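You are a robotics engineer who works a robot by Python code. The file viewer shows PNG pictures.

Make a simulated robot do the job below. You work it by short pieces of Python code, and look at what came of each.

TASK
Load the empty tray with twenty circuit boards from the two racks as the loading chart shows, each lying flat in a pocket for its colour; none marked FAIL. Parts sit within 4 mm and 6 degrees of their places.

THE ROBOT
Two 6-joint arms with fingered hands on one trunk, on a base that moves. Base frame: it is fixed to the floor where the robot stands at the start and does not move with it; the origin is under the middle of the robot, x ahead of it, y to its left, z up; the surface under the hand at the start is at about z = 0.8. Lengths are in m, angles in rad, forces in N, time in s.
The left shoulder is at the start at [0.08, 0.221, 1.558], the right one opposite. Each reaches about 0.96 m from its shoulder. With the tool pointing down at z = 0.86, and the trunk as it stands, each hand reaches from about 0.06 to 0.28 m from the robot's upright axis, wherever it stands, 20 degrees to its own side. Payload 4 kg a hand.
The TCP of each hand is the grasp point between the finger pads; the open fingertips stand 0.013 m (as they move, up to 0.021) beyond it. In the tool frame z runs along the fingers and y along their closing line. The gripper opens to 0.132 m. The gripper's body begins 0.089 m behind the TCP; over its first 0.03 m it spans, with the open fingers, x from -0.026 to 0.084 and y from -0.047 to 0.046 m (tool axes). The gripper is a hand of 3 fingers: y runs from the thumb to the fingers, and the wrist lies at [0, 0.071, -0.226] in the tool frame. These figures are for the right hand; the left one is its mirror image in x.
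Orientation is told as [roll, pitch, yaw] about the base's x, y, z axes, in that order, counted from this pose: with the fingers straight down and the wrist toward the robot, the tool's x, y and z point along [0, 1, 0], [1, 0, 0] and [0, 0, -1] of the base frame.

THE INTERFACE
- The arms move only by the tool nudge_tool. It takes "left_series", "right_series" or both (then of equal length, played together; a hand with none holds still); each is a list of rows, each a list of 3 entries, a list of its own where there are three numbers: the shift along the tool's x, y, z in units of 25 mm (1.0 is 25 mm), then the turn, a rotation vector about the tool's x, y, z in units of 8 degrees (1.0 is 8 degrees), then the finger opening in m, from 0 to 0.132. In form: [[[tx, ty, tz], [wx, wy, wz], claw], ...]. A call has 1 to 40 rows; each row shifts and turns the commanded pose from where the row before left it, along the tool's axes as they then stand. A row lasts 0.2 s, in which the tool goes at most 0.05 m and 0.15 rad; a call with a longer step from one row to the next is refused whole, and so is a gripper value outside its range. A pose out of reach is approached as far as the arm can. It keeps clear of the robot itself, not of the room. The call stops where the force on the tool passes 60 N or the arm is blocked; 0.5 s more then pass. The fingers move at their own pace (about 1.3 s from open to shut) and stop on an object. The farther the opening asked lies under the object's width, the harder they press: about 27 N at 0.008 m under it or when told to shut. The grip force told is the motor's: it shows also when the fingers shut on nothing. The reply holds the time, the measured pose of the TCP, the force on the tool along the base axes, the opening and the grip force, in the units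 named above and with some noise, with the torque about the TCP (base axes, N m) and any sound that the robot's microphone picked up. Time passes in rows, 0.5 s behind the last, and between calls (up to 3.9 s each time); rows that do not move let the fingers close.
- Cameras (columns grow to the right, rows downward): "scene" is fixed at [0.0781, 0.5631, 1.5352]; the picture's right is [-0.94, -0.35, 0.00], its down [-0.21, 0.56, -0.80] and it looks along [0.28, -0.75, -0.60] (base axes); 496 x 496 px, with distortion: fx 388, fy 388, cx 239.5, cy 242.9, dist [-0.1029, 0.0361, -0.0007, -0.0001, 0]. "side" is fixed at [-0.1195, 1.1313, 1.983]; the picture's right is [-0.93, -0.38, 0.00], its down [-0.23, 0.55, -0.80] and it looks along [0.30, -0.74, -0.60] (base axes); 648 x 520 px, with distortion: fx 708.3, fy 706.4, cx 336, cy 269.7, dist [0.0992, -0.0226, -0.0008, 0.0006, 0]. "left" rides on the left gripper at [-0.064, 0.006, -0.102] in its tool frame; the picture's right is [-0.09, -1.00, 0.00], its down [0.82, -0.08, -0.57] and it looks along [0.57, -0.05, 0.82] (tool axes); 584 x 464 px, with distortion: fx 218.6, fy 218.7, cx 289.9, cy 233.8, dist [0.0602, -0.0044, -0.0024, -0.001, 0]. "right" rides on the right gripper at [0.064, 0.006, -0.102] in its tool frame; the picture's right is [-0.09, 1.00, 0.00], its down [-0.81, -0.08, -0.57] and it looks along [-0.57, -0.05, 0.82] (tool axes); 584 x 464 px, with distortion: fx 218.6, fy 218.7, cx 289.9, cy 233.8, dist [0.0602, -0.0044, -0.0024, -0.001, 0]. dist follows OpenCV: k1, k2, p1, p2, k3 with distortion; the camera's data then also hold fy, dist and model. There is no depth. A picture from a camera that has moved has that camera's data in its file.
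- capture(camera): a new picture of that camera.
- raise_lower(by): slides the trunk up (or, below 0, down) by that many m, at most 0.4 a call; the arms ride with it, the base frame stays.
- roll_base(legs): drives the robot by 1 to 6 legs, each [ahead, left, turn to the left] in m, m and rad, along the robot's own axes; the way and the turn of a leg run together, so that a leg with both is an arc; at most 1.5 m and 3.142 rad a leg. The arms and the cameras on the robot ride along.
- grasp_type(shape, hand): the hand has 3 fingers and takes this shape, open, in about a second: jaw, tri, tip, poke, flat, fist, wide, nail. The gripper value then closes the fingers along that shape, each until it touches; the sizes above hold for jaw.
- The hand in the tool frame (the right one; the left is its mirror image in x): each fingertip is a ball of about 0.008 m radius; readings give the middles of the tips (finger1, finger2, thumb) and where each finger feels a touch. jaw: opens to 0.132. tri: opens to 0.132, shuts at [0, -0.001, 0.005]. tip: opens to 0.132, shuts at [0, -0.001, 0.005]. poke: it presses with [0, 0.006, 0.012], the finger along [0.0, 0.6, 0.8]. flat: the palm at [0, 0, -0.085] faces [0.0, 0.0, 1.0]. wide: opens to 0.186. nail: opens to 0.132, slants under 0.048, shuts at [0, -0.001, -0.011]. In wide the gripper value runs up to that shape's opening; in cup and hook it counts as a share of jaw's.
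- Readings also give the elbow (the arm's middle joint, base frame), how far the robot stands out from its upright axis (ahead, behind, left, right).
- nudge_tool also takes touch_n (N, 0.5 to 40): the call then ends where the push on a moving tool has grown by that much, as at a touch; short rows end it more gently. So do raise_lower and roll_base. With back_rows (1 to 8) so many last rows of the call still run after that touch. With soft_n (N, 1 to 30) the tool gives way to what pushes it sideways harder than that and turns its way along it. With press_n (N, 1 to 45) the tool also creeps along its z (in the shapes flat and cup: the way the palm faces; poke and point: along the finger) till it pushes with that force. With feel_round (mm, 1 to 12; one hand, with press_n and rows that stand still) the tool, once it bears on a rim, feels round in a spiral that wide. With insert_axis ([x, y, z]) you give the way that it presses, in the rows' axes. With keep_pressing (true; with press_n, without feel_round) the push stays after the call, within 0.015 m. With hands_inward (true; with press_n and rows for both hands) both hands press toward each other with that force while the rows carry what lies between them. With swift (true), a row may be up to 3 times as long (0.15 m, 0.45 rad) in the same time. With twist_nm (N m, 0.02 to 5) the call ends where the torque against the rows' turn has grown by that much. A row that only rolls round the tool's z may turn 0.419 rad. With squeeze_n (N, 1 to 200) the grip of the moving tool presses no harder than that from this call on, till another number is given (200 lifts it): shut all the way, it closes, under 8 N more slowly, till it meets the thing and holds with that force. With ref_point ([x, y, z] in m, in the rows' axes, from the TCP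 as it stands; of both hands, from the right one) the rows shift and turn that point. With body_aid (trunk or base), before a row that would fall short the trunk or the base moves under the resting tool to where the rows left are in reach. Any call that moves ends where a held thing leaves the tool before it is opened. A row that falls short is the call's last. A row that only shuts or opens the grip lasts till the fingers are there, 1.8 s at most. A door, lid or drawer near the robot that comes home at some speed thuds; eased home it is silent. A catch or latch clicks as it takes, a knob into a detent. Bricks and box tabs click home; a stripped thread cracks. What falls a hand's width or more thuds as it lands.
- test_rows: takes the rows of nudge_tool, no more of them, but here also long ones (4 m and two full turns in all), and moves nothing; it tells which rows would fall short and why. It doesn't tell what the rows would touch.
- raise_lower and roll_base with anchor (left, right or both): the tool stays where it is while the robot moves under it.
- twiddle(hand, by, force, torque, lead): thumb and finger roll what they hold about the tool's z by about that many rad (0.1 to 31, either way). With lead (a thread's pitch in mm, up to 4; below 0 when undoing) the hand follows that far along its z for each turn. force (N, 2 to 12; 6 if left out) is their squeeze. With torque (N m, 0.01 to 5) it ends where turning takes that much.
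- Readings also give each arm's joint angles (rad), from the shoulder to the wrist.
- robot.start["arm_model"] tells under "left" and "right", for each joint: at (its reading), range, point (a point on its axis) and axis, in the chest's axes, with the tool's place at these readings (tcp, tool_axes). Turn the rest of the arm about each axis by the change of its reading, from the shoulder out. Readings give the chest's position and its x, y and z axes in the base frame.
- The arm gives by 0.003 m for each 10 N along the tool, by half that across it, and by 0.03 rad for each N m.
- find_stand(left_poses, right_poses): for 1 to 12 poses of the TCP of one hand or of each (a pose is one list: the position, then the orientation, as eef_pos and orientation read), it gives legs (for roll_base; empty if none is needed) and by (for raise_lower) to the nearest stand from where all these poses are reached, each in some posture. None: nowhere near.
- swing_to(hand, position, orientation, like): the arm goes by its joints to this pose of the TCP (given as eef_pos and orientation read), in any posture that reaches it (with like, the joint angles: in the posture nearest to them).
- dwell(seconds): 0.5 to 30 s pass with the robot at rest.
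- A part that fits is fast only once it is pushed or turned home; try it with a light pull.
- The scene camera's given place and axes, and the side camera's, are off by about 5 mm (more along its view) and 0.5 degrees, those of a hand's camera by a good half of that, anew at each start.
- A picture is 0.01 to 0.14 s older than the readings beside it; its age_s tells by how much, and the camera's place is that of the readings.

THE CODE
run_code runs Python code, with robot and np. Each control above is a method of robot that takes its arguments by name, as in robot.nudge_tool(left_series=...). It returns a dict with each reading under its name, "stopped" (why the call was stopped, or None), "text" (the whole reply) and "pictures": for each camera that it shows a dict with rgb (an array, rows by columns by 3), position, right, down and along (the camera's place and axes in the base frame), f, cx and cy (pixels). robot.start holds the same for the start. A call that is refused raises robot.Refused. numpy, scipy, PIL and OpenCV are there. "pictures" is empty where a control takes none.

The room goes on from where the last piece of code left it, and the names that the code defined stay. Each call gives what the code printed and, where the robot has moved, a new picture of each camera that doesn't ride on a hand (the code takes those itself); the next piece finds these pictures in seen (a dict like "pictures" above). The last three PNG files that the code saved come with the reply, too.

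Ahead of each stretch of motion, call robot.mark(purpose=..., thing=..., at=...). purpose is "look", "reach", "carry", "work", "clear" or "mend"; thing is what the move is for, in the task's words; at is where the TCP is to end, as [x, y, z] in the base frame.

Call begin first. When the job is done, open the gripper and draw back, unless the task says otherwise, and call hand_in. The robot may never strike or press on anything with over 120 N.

Request:
begin()

```text
The code runs in /workdir/runs/start0.
time: 0.0
left_eef_pos: [0.5873, -0.0413, 0.9858]
left_orientation: [0.003, 0.003, 0.001]
left_contact_force: [-0.5, -0.1, -0.2]
left_ft_torque: [0.0, 0.04, 0.01]
left_finger_gap: 0.1321
left_gripper_force: 0.1
left_shape: jaw
left_fingertips: [[-0.0123, 0.0741, 0.0047], [0.0121, 0.074, 0.0052], [0.0002, -0.0749, 0.004]]
left_joint angles: [-0.428, 0.887, 0.0, 0.382, 0.284, -1.906, 0.433]
left_elbow: [0.3658, 0.0915, 1.3531]
right_eef_pos: [0.6007, -0.2211, 0.9427]
right_orientation: [-0.001, 0.001, -0.001]
right_contact_force: [0.4, 0.0, -0.6]
right_ft_torque: [0.0, -0.01, -0.04]
right_finger_gap: 0.1318
right_gripper_force: 0.0
right_shape: jaw
right_fingertips: [[0.0121, 0.0737, 0.0046], [-0.0124, 0.0743, 0.0059], [0.0004, -0.0746, 0.0039]]
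right_joint angles: [0.0, 0.677, 0.0, 0.651, 0.0, -2.023, 0.0]
right_elbow: [0.3466, -0.2215, 1.2916]
trunk travel left (down, up): [-0.811, 0.029]
robot x, y, heading: [-0.0007, 0.0033, -0.004]
stands out: [0.726, 0.29, 0.315, 0.294]
chest position: [0.006, -0.0014, 1.5592]
chest axes: [[1.0, 0.0, -0.0036], [0.0, 1.0, 0.0008], [0.0036, -0.0008, 1.0]]
at 0 s; pictures: scene, side
```

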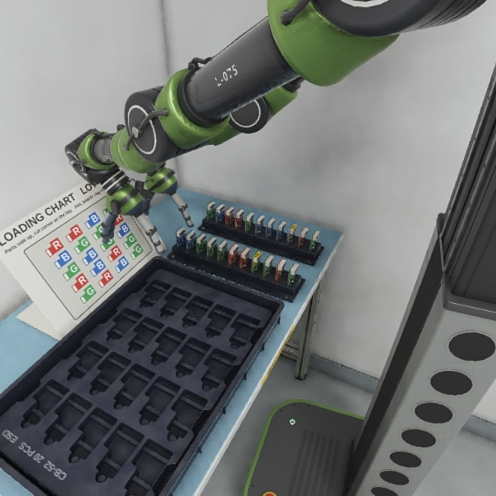

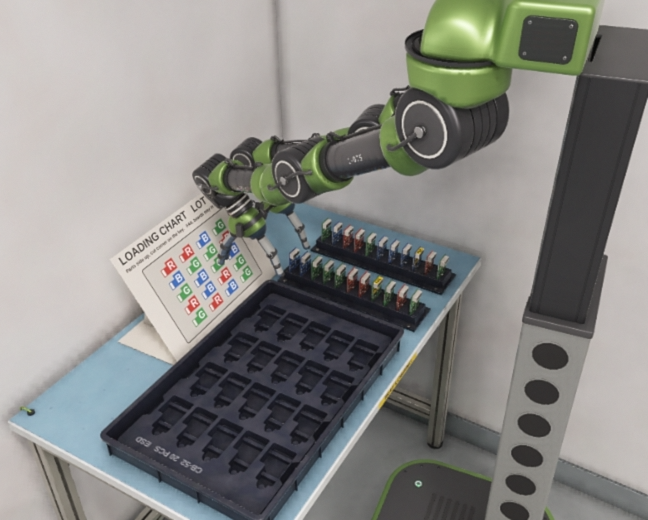

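```python
import cv2, pickle
from PIL import Image
print(robot.start.keys())
print(robot.start['arm_model'])
P={}
for c in ['scene','side','left','right']:
    r=robot.capture(camera=c)
    P[c]=r['pictures'][c]
    print(c,{k:v for k,v in P[c].items() if k!='rgb'})
def save(name,rgb,s=1,box=None):
    if box is not None: rgb=rgb[box[1]:box[3],box[0]:box[2]]
    im=cv2.resize(rgb,None,fx=s,fy=s,interpolation=cv2.INTER_CUBIC)
    Image.fromarray(im).save(name)
save('l.png',P['left']['rgb'],2);save('r.png',P['right']['rgb'],2);save('side.png',P['side']['rgb'],2)
```

```text
dict_keys(['stopped', 'text', 'time', 'left_eef_pos', 'left_orientation', 'left_contact_force', 'left_ft_torque', 'left_finger_gap', 'left_gripper_force', 'left_shape', 'left_fingertips', 'left_joint angles', 'left_elbow', 'right_eef_pos', 'right_orientation', 'right_contact_force', 'right_ft_torque', 'right_finger_gap', 'right_gripper_force', 'right_shape', 'right_fingertips', 'right_joint angles', 'right_elbow', 'trunk travel left (down, up)', 'robot x, y, heading', 'stands out', 'chest position', 'chest axes', 'pictures', 'arm_model'])
{'left': {'at': [-0.42813, 0.88733, 0.0, 0.3824, 0.28536, -1.9066, 0.43319], 'range': [[-1.8675, 1.8675], [-1.15192, 2.16421], [0.0, 0.0], [0.03491, 2.56563], [-2.86234, 2.86234], [-2.00713, 2.00713], [-3.00197, 3.00197]], 'point': [[0.074, 0.2221, 0.1039], [0.0744, 0.222, 0.0002], [0.154, 0.1858, -0.0705], [0.3614, 0.0912, -0.206], [0.4465, 0.0524, -0.2743], [0.6489, -0.0398, -0.3425], [0.6042, -0.0398, -0.3964]], 'axis': [[-0.0036, 0.0008, 1.0], [-0.4151, -0.9098, -0.0008], [0.0, 0.0, 0.0], [-0.4151, -0.9098, -0.0008], [-0.8699, 0.3967, 0.2931], [-0.3234, -0.9074, 0.2684], [0.6383, 0.0002, 0.7698]], 'slides': [False, False, False, False, False, False, False], 'tcp':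 [0.5795, -0.0399, -0.5685], 'tool_axes': [[0.0003, 1.0, -0.0005], [1.0, -0.0003, 0.0059], [0.0059, -0.0005, -1.0]]}, 'right': {'at': [0.0, 0.67666, 0.0, 0.65066, 0.0, -2.02301, 0.0], 'range': [[-1.8675, 1.8675], [-1.15192, 2.16421], [0.0, 0.0], [0.03491, 2.56563], [-2.86234, 2.86234], [-2.00713, 2.00713], [-3.00197, 3.00197]], 'point': [[0.074, -0.2195, 0.1042], [0.0744, -0.2196, 0.0006], [0.1451, -0.2197, -0.0869], [0.3397, -0.2198, -0.2671], [0.437, -0.2199, -0.3299], [0.6629, -0.2199, -0.3852], [0.6183, -0.22, -0.4391]], 'axis': [[0.0036, -0.0008, -1.0], [0.0, -1.0, 0.0008], [0.0, 0.0, 0.0], [0.0, -1.0, 0.0008], [0.9714, -0.0002, -0.2376], [0.0, -1.0, 0.0008], [-0.6382, -0.0006, -0.7699]], 'slides': [False, False, False, False, False, False, False], 'tcp': [0.5936, -0.2201, -0.6112], 'tool_axes': [[0.0, 1.0, -0.0009], [1.0, 0.0, 0.006], [0.006, -0.0009, -1.0]]}}
scene {'position': array([0.0781, 0.5631, 1.5352]), 'right': array([-0.9362, -0.3515,  0.    ]), 'down': array([-0.2094,  0.5578, -0.8031]), 'along': array([ 0.2823, -0.7519, -0.5958]), 'f': 388.0, 'cx': 239.5, 'cy': 242.9, 'fy': 388.0, 'dist': array([-1.029e-01,  3.610e-02, -7.000e-04, -1.000e-04,  0.000e+00]), 'model': 'radial', 'age_s': 0.104}
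side {'position': array([-0.1195,  1.1313,  1.983 ]), 'right': array([-0.9258, -0.3781,  0.    ]), 'down': array([-0.2253,  0.5516, -0.8031]), 'along': array([ 0.3036, -0.7435, -0.5958]), 'f': 708.3, 'cx': 336.0, 'cy': 269.7, 'fy': 706.4, 'dist': array([ 0.0992, -0.0226, -0.0008,  0.0006,  0.    ]), 'model': 'radial', 'age_s': 0.07}
left {'position': array([ 0.5924, -0.1066,  1.0867]), 'right': array([-0.9957, -0.0924,  0.0011]), 'down': array([-0.0749,  0.8131,  0.5774]), 'along': array([-0.0543,  0.5748, -0.8165]), 'f': 218.6, 'cx': 289.9, 'cy': 233.8, 'fy': 218.7, 'dist': array([ 0.0602, -0.0044, -0.0024, -0.001 ,  0.    ]), 'model': 'radial', 'age_s': 0.023}
right {'position': array([ 0.608 , -0.1581,  1.0452]), 'right': array([ 9.957e-01, -9.290e-02, -5.000e-04]), 'down': array([-0.0758, -0.8153,  0.574 ]), 'along': array([-0.0537, -0.5715, -0.8188]), 'f': 218.6, 'cx': 289.9, 'cy': 233.8, 'fy': 218.7, 'dist': array([ 0.0602, -0.0044, -0.0024, -0.001 ,  0.    ]), 'model': 'radial', 'age_s': 0.037}
at 0 s; pictures: l.png, r.png, side.png
```

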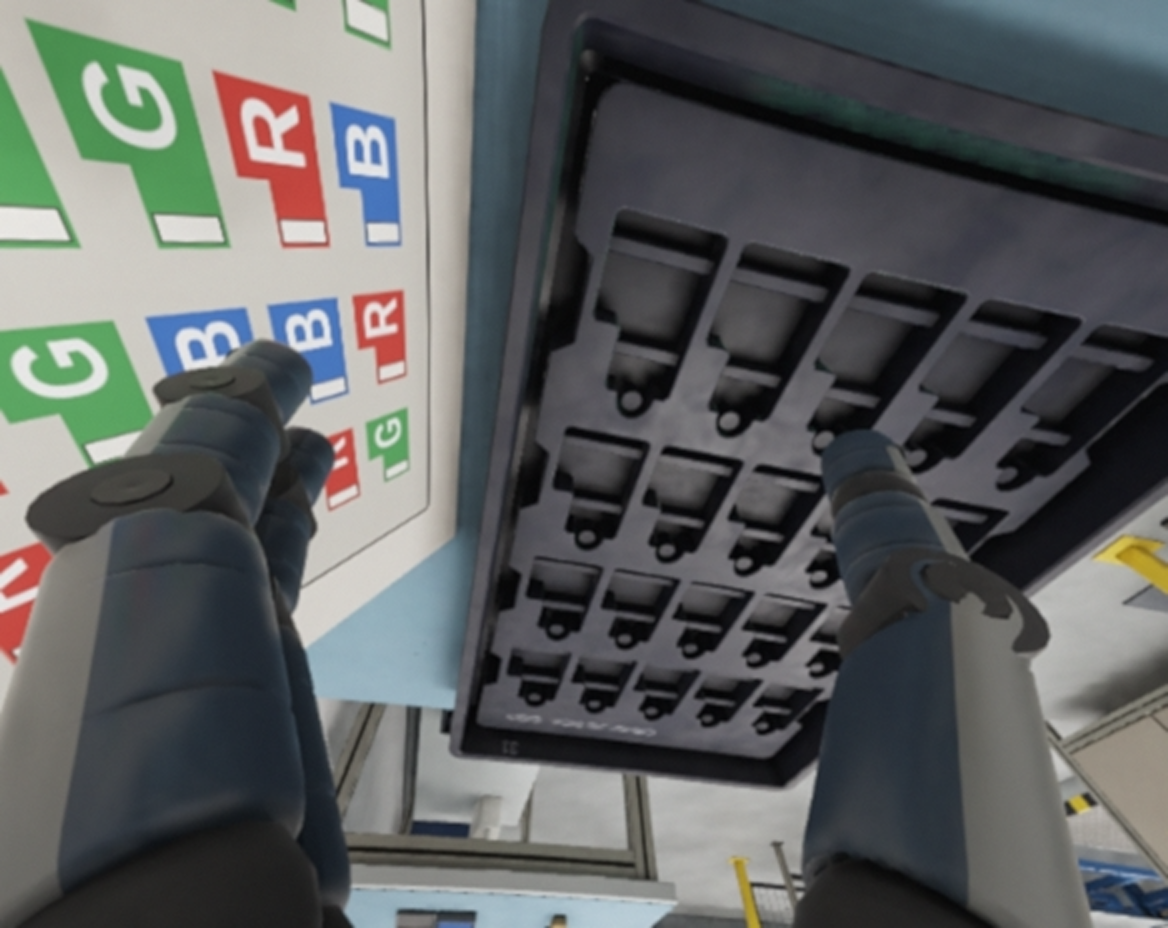

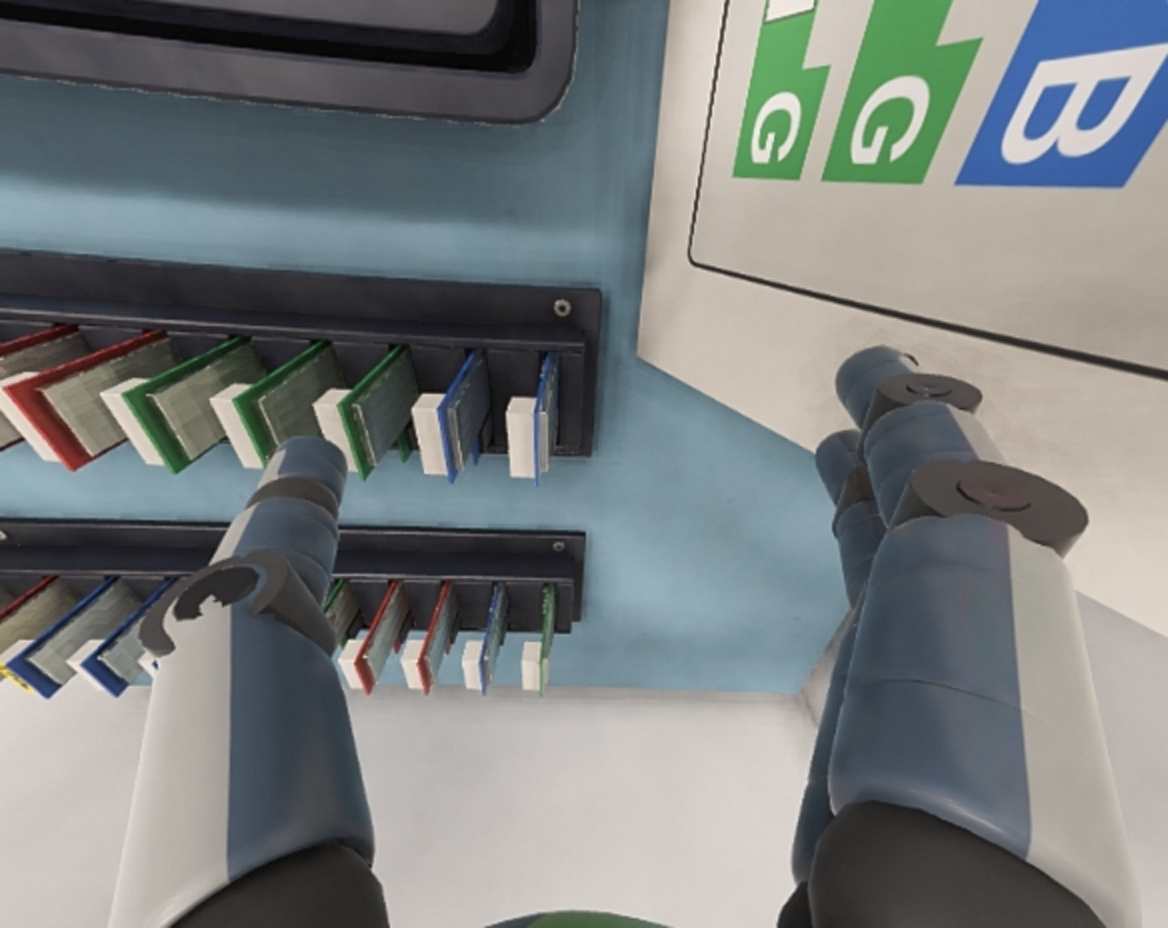

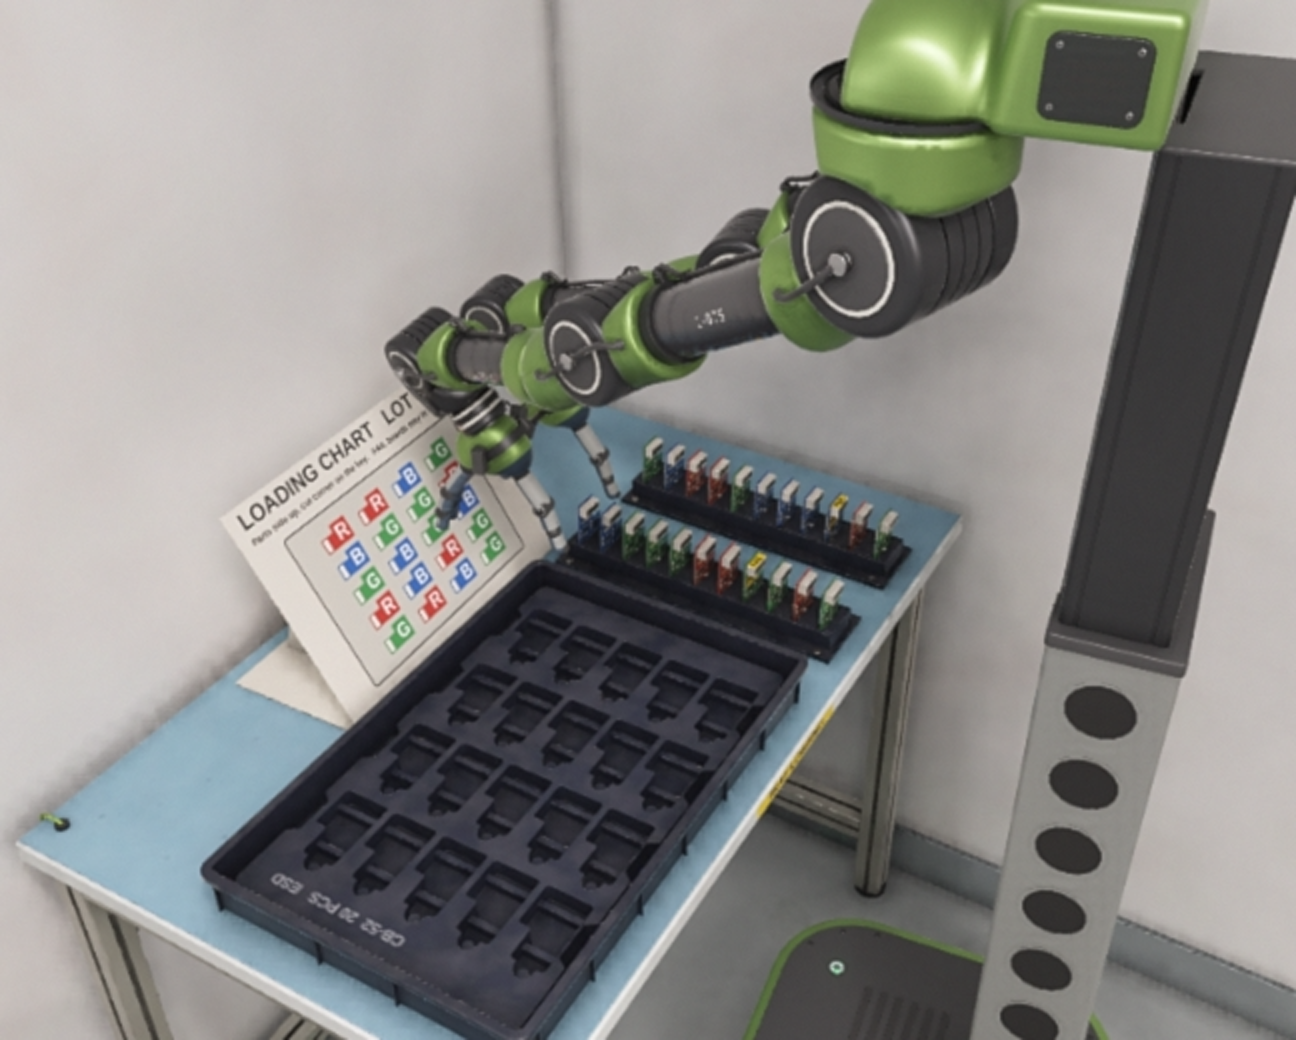

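```python
def avg(c,n=8):
    ps=[robot.capture(camera=c)['pictures'][c] for i in range(n)]
    p=dict(ps[-1]); p['rgb']=np.clip(np.mean([q['rgb'].astype(float) for q in ps],0),0,255).round().astype(np.uint8)
    for k in ['position','right','down','along']: p[k]=np.mean([q[k] for q in ps],0)
    return p
A0={c:avg(c) for c in ['scene','side','left','right']}
pickle.dump(A0,open('A0.pkl','wb'))
save('a.png',A0['side']['rgb'],6,(100,180,290,370))
save('b.png',A0['side']['rgb'],6,(270,200,470,350))
save('c.png',A0['scene']['rgb'],7,(160,190,340,320))
print(robot.capture(camera='side')['text'])
```

```text
taken
at 0 s; pictures: a.png, b.png, c.png
```

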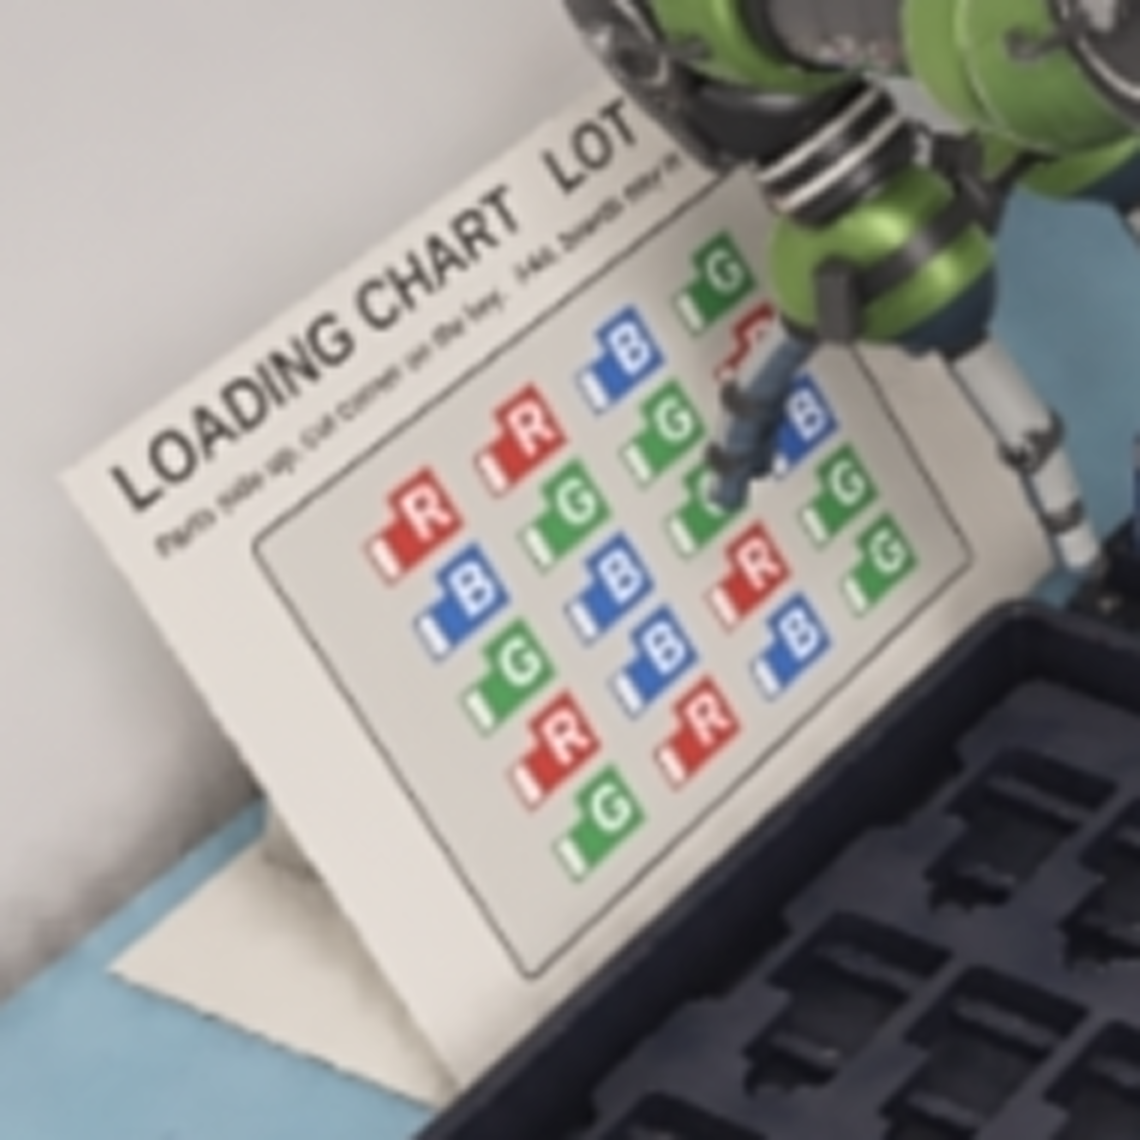

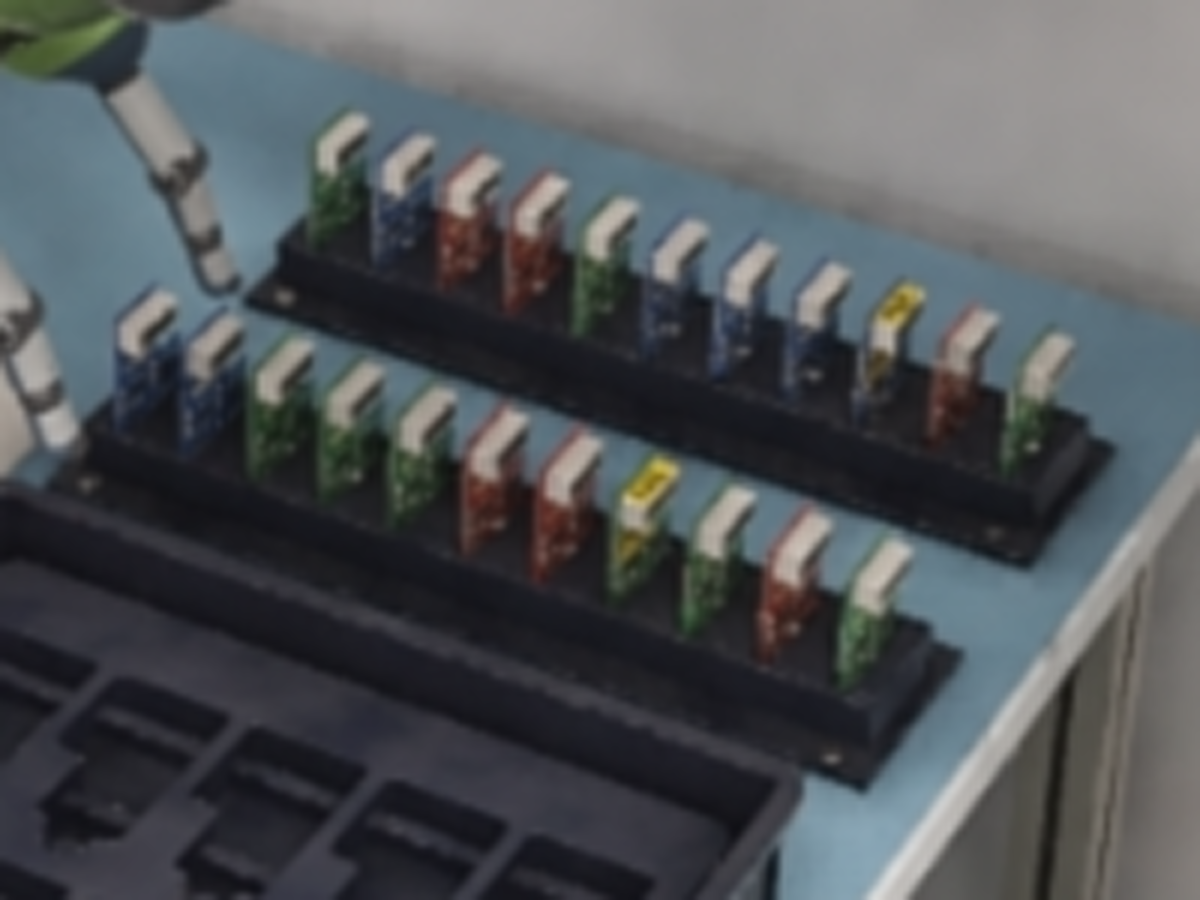

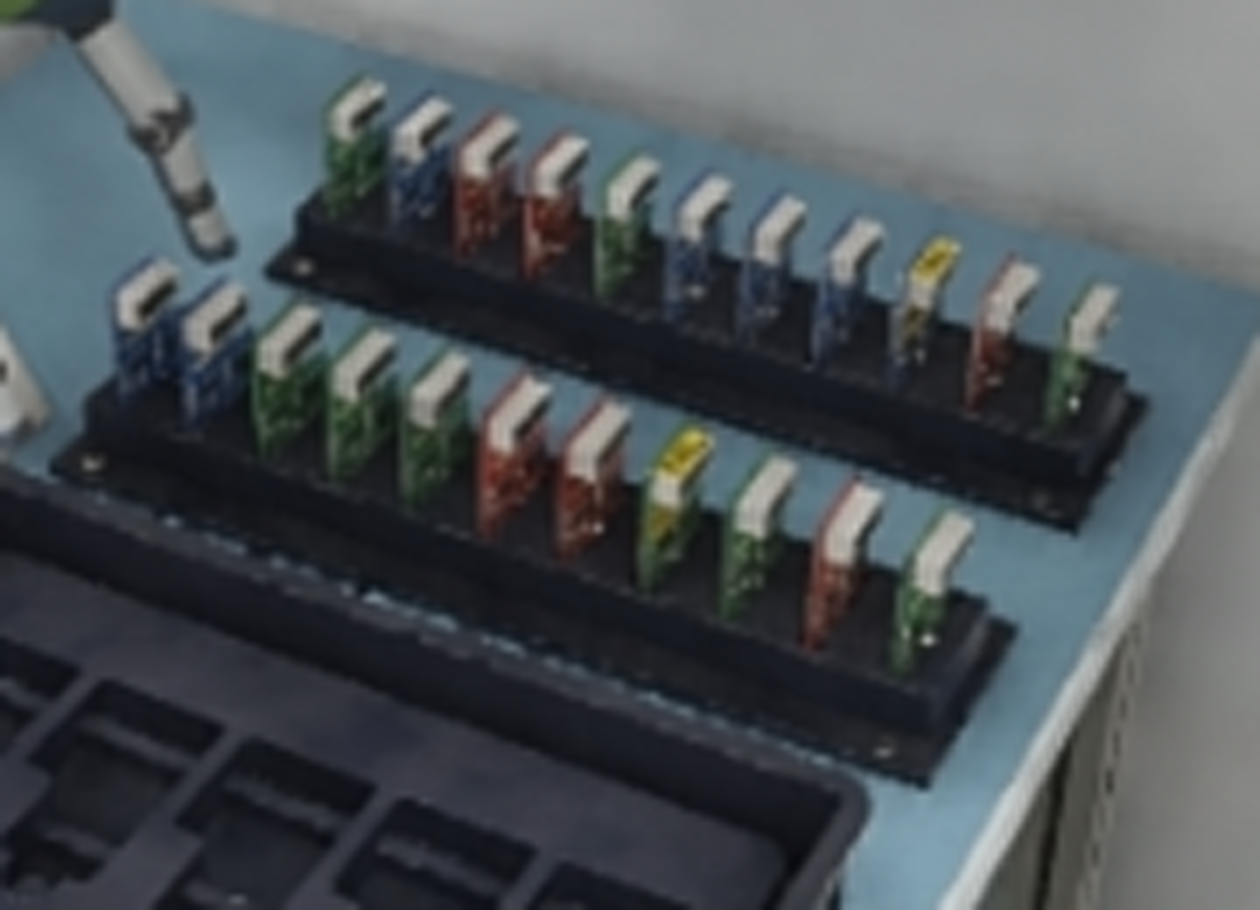

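```python
from scipy.spatial.transform import Rotation as Rot
from scipy.optimize import least_squares
def camR(p):
    M=np.array([p['right'],p['down'],p['along']]); u,s,vt=np.linalg.svd(M); return u@vt
def Kof(p): return np.array([[p['f'],0,p['cx']],[0,p['fy'],p['cy']],[0,0,1.]])
def proj(p,X):
    X=np.asarray(X,float); sh=X.shape[:-1]
    c=(X.reshape(-1,3)-p['position'])@camR(p).T
    x=c[:,0]/c[:,2];y=c[:,1]/c[:,2];k1,k2,p1,p2,k3=p['dist']
    r2=x*x+y*y;f=1+k1*r2+k2*r2*r2
    xd=x*f+2*p1*x*y+p2*(r2+2*x*x);yd=y*f+p1*(r2+2*y*y)+2*p2*x*y
    uv=np.stack([p['f']*xd+p['cx'],p['fy']*yd+p['cy']],-1)
    uv[(c[:,2]<=0.005)|(r2>6)]=-1e4
    return uv.reshape(sh+(2,))
def ray(p,uv):
    uv=np.asarray(uv,float).reshape(-1,1,2)
    n=cv2.undistortPointsIter(uv,Kof(p),np.array(p['dist']),None,None,(3,100,1e-10)).reshape(-1,2)
    d=np.c_[n,np.ones(len(n))]@camR(p); return d/np.linalg.norm(d,axis=1,keepdims=True)
def onz(p,uv,z):
    d=ray(p,uv); return p['position']+d*((z-p['position'][2])/d[:,2])[:,None]
def tri(obs):
    A=np.zeros((3,3));b=np.zeros(3)
    for p,uv in obs:
        d=ray(p,uv)[0];M=np.eye(3)-np.outer(d,d);A+=M;b+=M@p['position']
    X=np.linalg.solve(A,b)
    return X,[np.round(proj(p,X)-uv,1) for p,uv in obs]
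def rect(p,o,u,v,w,h,res):
    a,b=np.meshgrid(np.arange(int(w/res))*res,np.arange(int(h/res))*res)
    X=np.array(o)+a[...,None]*np.array(u)+b[...,None]*np.array(v)
    uv=proj(p,X).astype(np.float32)
    return cv2.remap(p['rgb'],uv[...,0],uv[...,1],cv2.INTER_CUBIC)
def gam(im,g=0.6): return (255*(im/255.)**g).astype(np.uint8)
save('a.png',gam(A0['left']['rgb']),5,(270,80,520,300))
save('b.png',gam(A0['right']['rgb'],0.8),6,(100,130,320,360))
save('c.png',gam(A0['scene']['rgb']),4,(0,240,300,496))
```

```text
at 0 s; pictures: a.png, b.png, c.png
```

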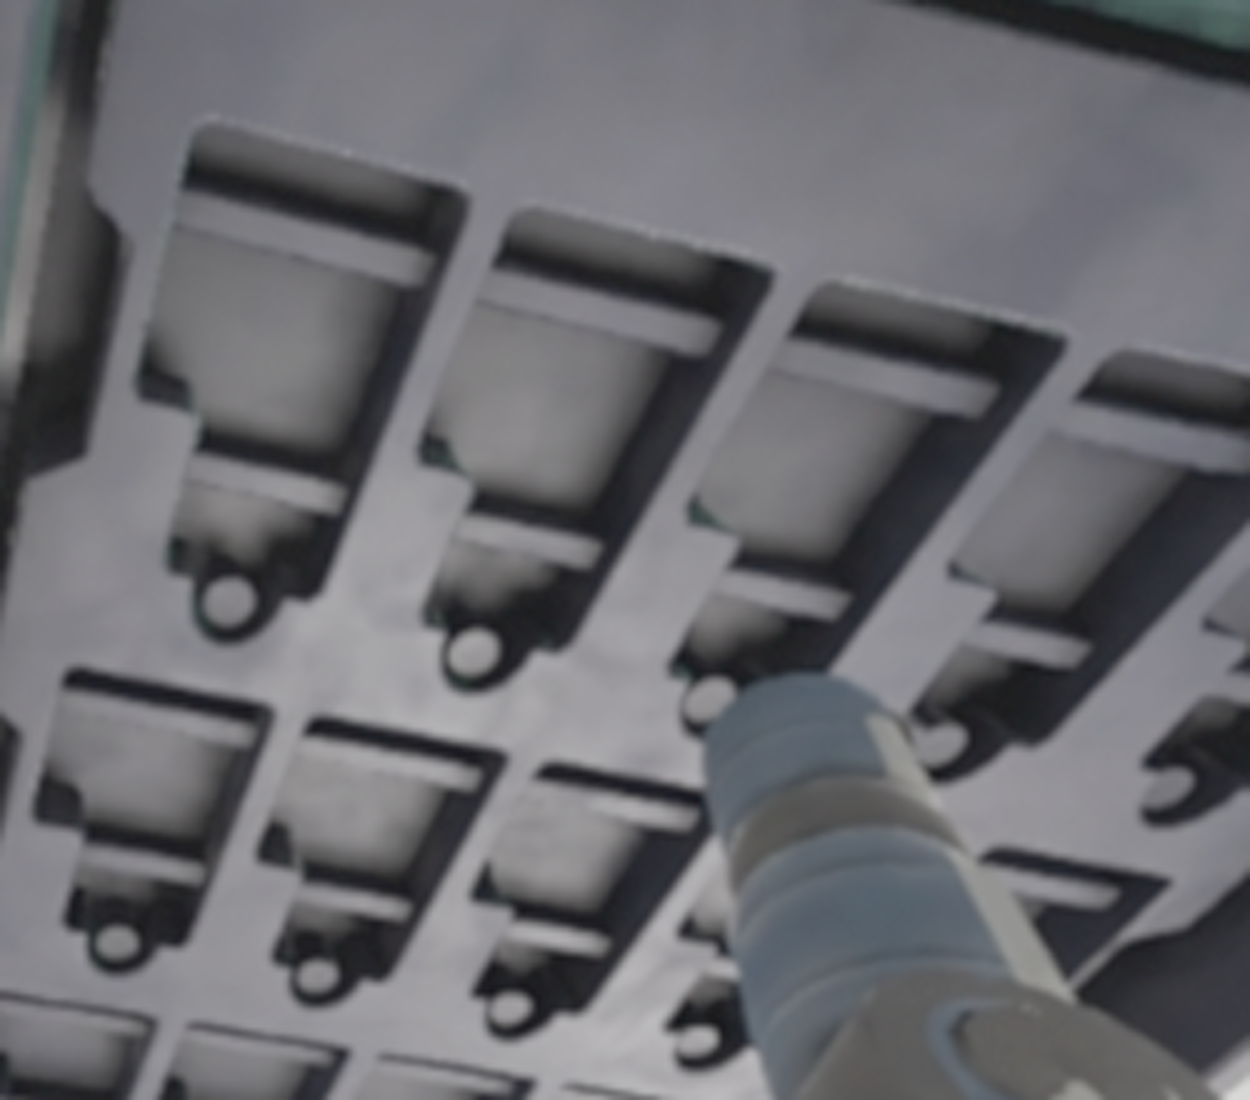

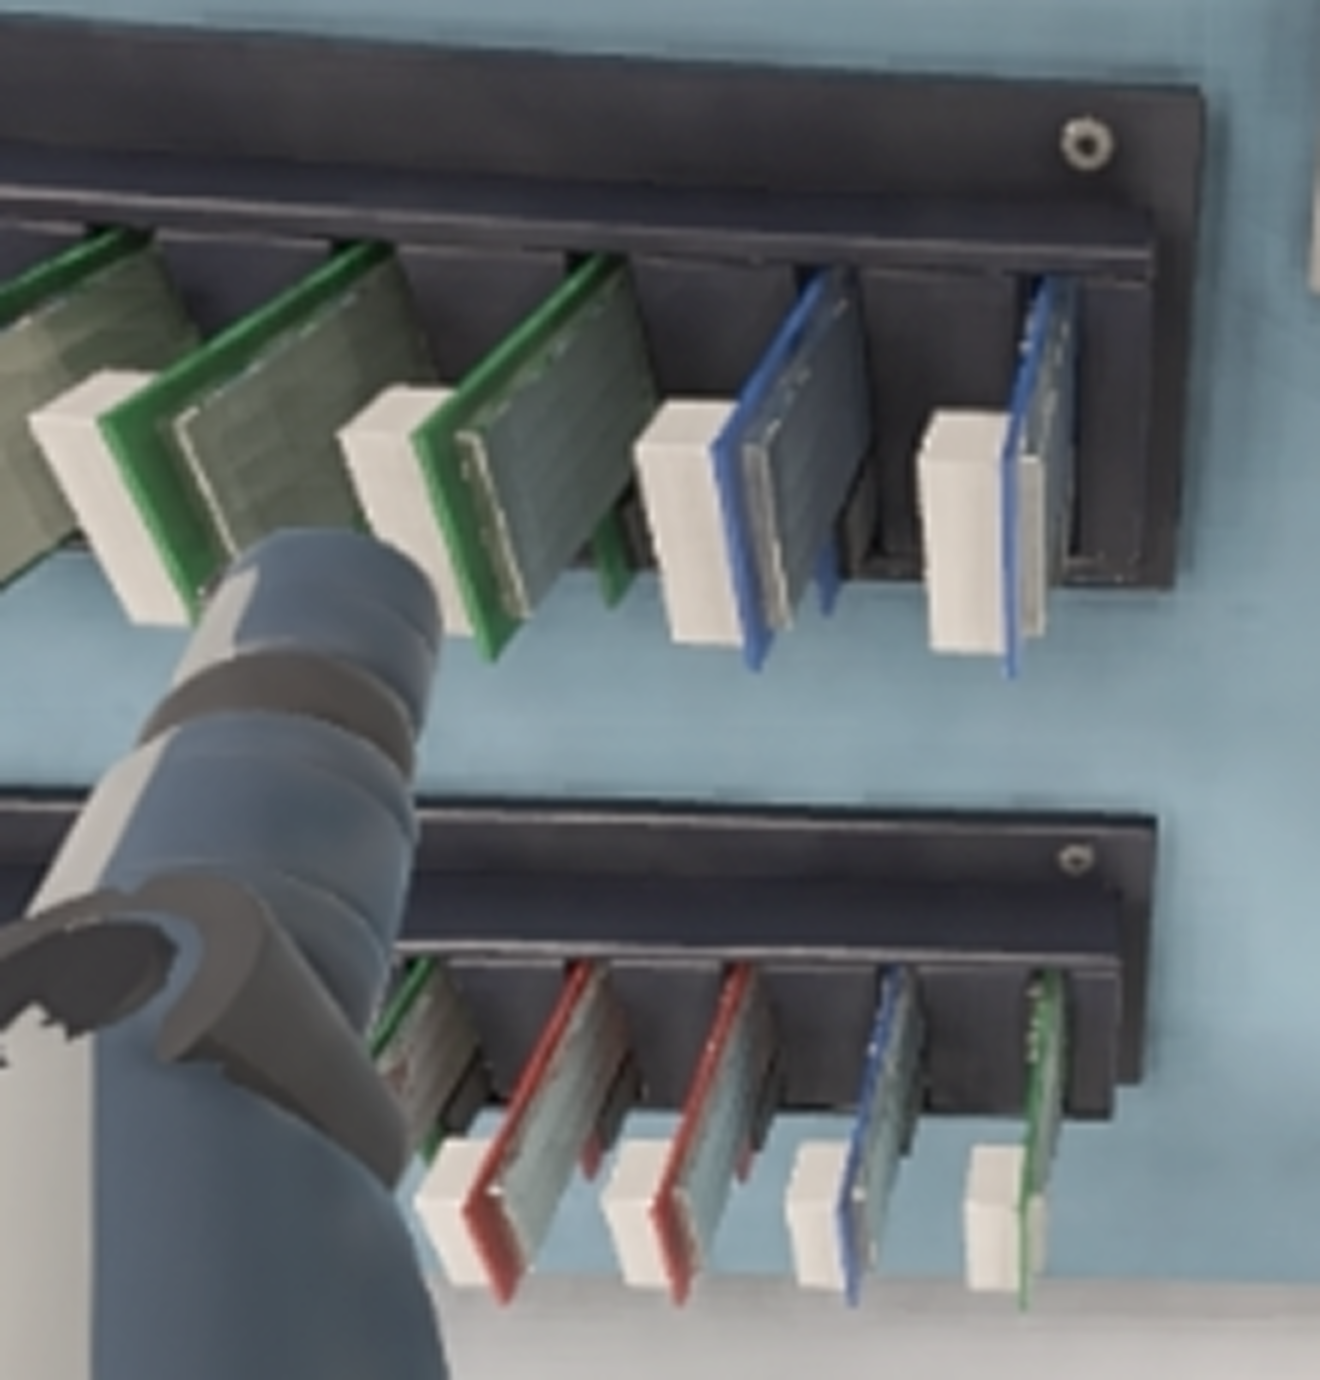

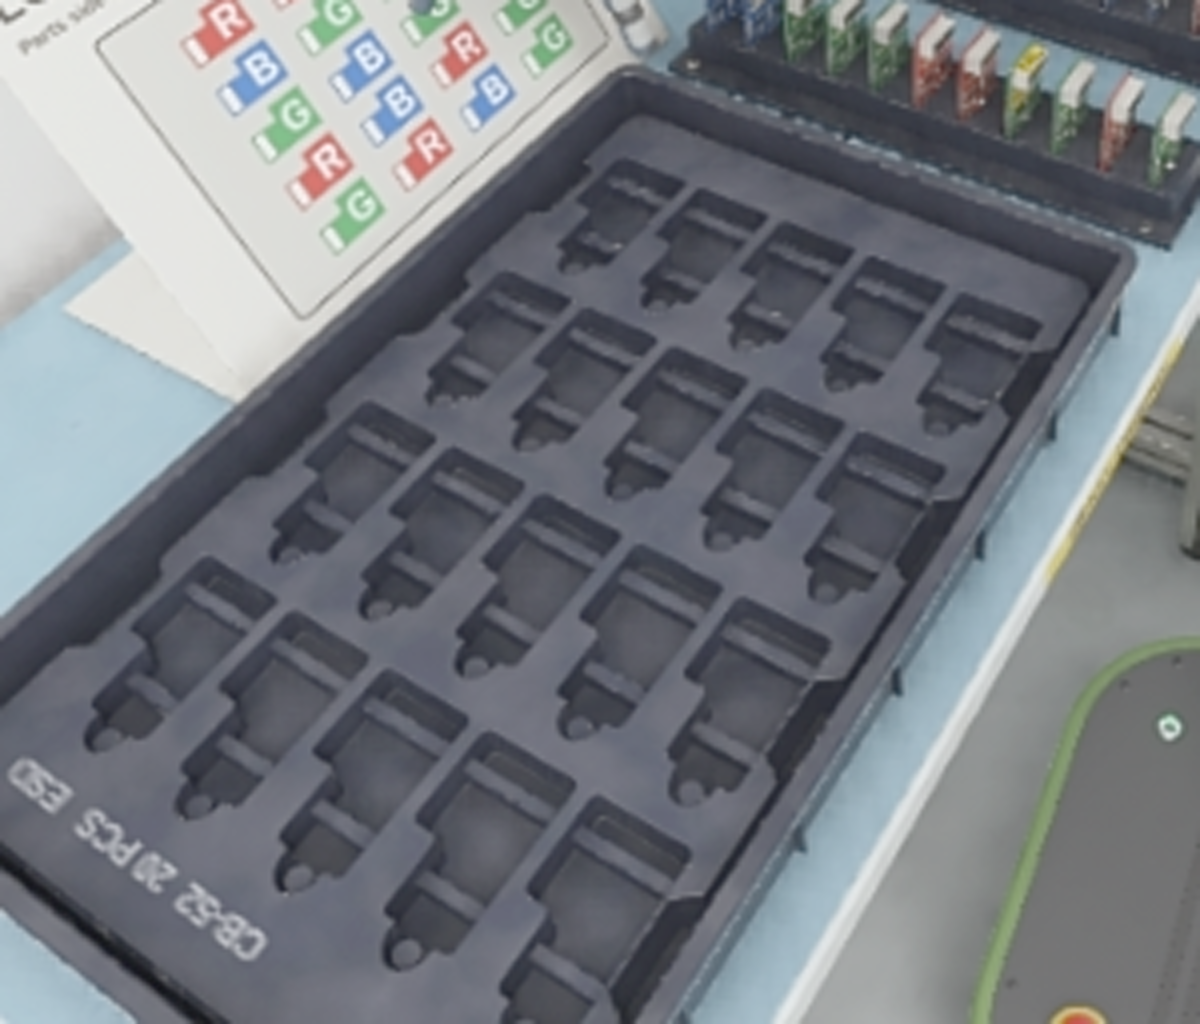

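```python
def Z(u,v,s,box): return np.array([(u+.5)/s-.5+box[0],(v+.5)/s-.5+box[1]])
L,Rr,Sc,Si=A0['left'],A0['right'],A0['scene'],A0['side']
zl=lambda u,v:Z(u,v,5,(270,80)); zs=lambda u,v:Z(u,v,4,(0,240)); zr=lambda u,v:Z(u,v,6,(100,130))
zs2=lambda u,v:Z(u,v,7,(160,190)); zi=lambda u,v:Z(u,v,6,(270,200))
for a,b in [((472,193),(688,178)),((778,270),(770,213)),((1072,338),(857,250)),((277,708),(574,294)),((507,752),(657,336)),((228,602),(573,265)),((473,654),(656,303)),((116,943),(441,397))]:
    print(tri([(L,zl(*a)),(Sc,zs(*b))]))
print('racks')
for a,b,c in [((1087,143),(92,463),(87,483)),((1075,858),(303,266),(284,296)),((1203,88),(50,466),(45,487)),((1157,818),(263,272),(244,302)),((965,555),(146,283),(147,311)),((995,1240),(358,98),(343,131))]:
    print(tri([(Rr,zr(*a)),(Sc,zs2(*b)),(Si,zi(*c))]))
```

```text
(array([ 0.51355812, -0.08007326,  0.83817324]), [array([ 2.1, -1.5]), array([-0.8,  0.3])])
(array([ 0.44757505, -0.07034989,  0.83775232]), [array([ 1.5, -0.9]), array([-0.5,  0.3])])
(array([ 0.38157735, -0.06083439,  0.83721002]), [array([ 0.8, -0.4]), array([-0.2,  0.1])])
(array([0.5289262 , 0.03964282, 0.84101313]), [array([ 2.5, -1.3]), array([-1.5,  0.1])])
(array([0.46461443, 0.04969857, 0.83934681]), [array([ 1.8, -0.8]), array([-1.1,  0.2])])
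(array([0.54609823, 0.01364752, 0.83489634]), [array([ 2.1, -1.2]), array([-1.2,  0.1])])
(array([0.48064381, 0.02320942, 0.83490378]), [array([ 1.9, -0.9]), array([-1. ,  0.2])])
(array([0.56202259, 0.1330362 , 0.83597384]), [array([ 2.1, -1.1]), array([-1.6, -0.2])])
racks
(array([ 0.58902852, -0.22244346,  0.81288471]), [array([-3.3,  3.4]), array([-0.3, -1.2]), array([-1.3,  1.9])])
(array([ 0.56775323, -0.3974581 ,  0.80800884]), [array([-0.5,  2. ]), array([ 0.5, -0.9]), array([-1.1,  2. ])])
(array([ 0.60811768, -0.21690519,  0.80957141]), [array([-4.7,  4.3]), array([-0.7, -1.1]), array([-1.5,  1.7])])
(array([ 0.58833792, -0.39435257,  0.80067096]), [array([-0.9,  2.8]), array([ 0.3, -0.7]), array([-1.3,  2.1])])
(array([ 0.57173072, -0.25678189,  0.88892831]), [array([-2.1,  4.1]), array([ 0.1, -1.2]), array([-1.2,  2.3])])
(array([ 0.5503525 , -0.43291541,  0.88555972]), [array([0.3, 1.5]), array([ 0.7, -1.2]), array([-0.8,  2. ])])
at 0 s; pictures: none, as the robot has not moved
```

```python
def topv(p,z,x0=0.72,y0=0.5,w=0.7,h=0.5,res=0.0005,g=0.6,grid=0.05):
    im=gam(rect(p,(x0,y0,z),(0,-1,0),(-1,0,0),w,h,res),g).copy()
    if grid:
        for y in np.arange(np.ceil((y0-w)/grid)*grid,y0,grid):
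            u=int(round((y0-y)/res)); cv2.line(im,(u,0),(u,12),(255,255,0),1); cv2.putText(im,'%.2f'%y,(u+2,24),0,0.4,(255,255,0),1)
        for x in np.arange(np.ceil((x0-h)/grid)*grid,x0,grid):
            v=int(round((x0-x)/res)); cv2.line(im,(0,v),(12,v),(255,255,0),1); cv2.putText(im,'%.2f'%x,(14,v+4),0,0.4,(255,255,0),1)
    return im
save('a.png',topv(Sc,0.838));save('b.png',topv(Si,0.838));save('c.png',topv(L,0.838))
```

```text
at 0 s; pictures: a.png, b.png, c.png
```

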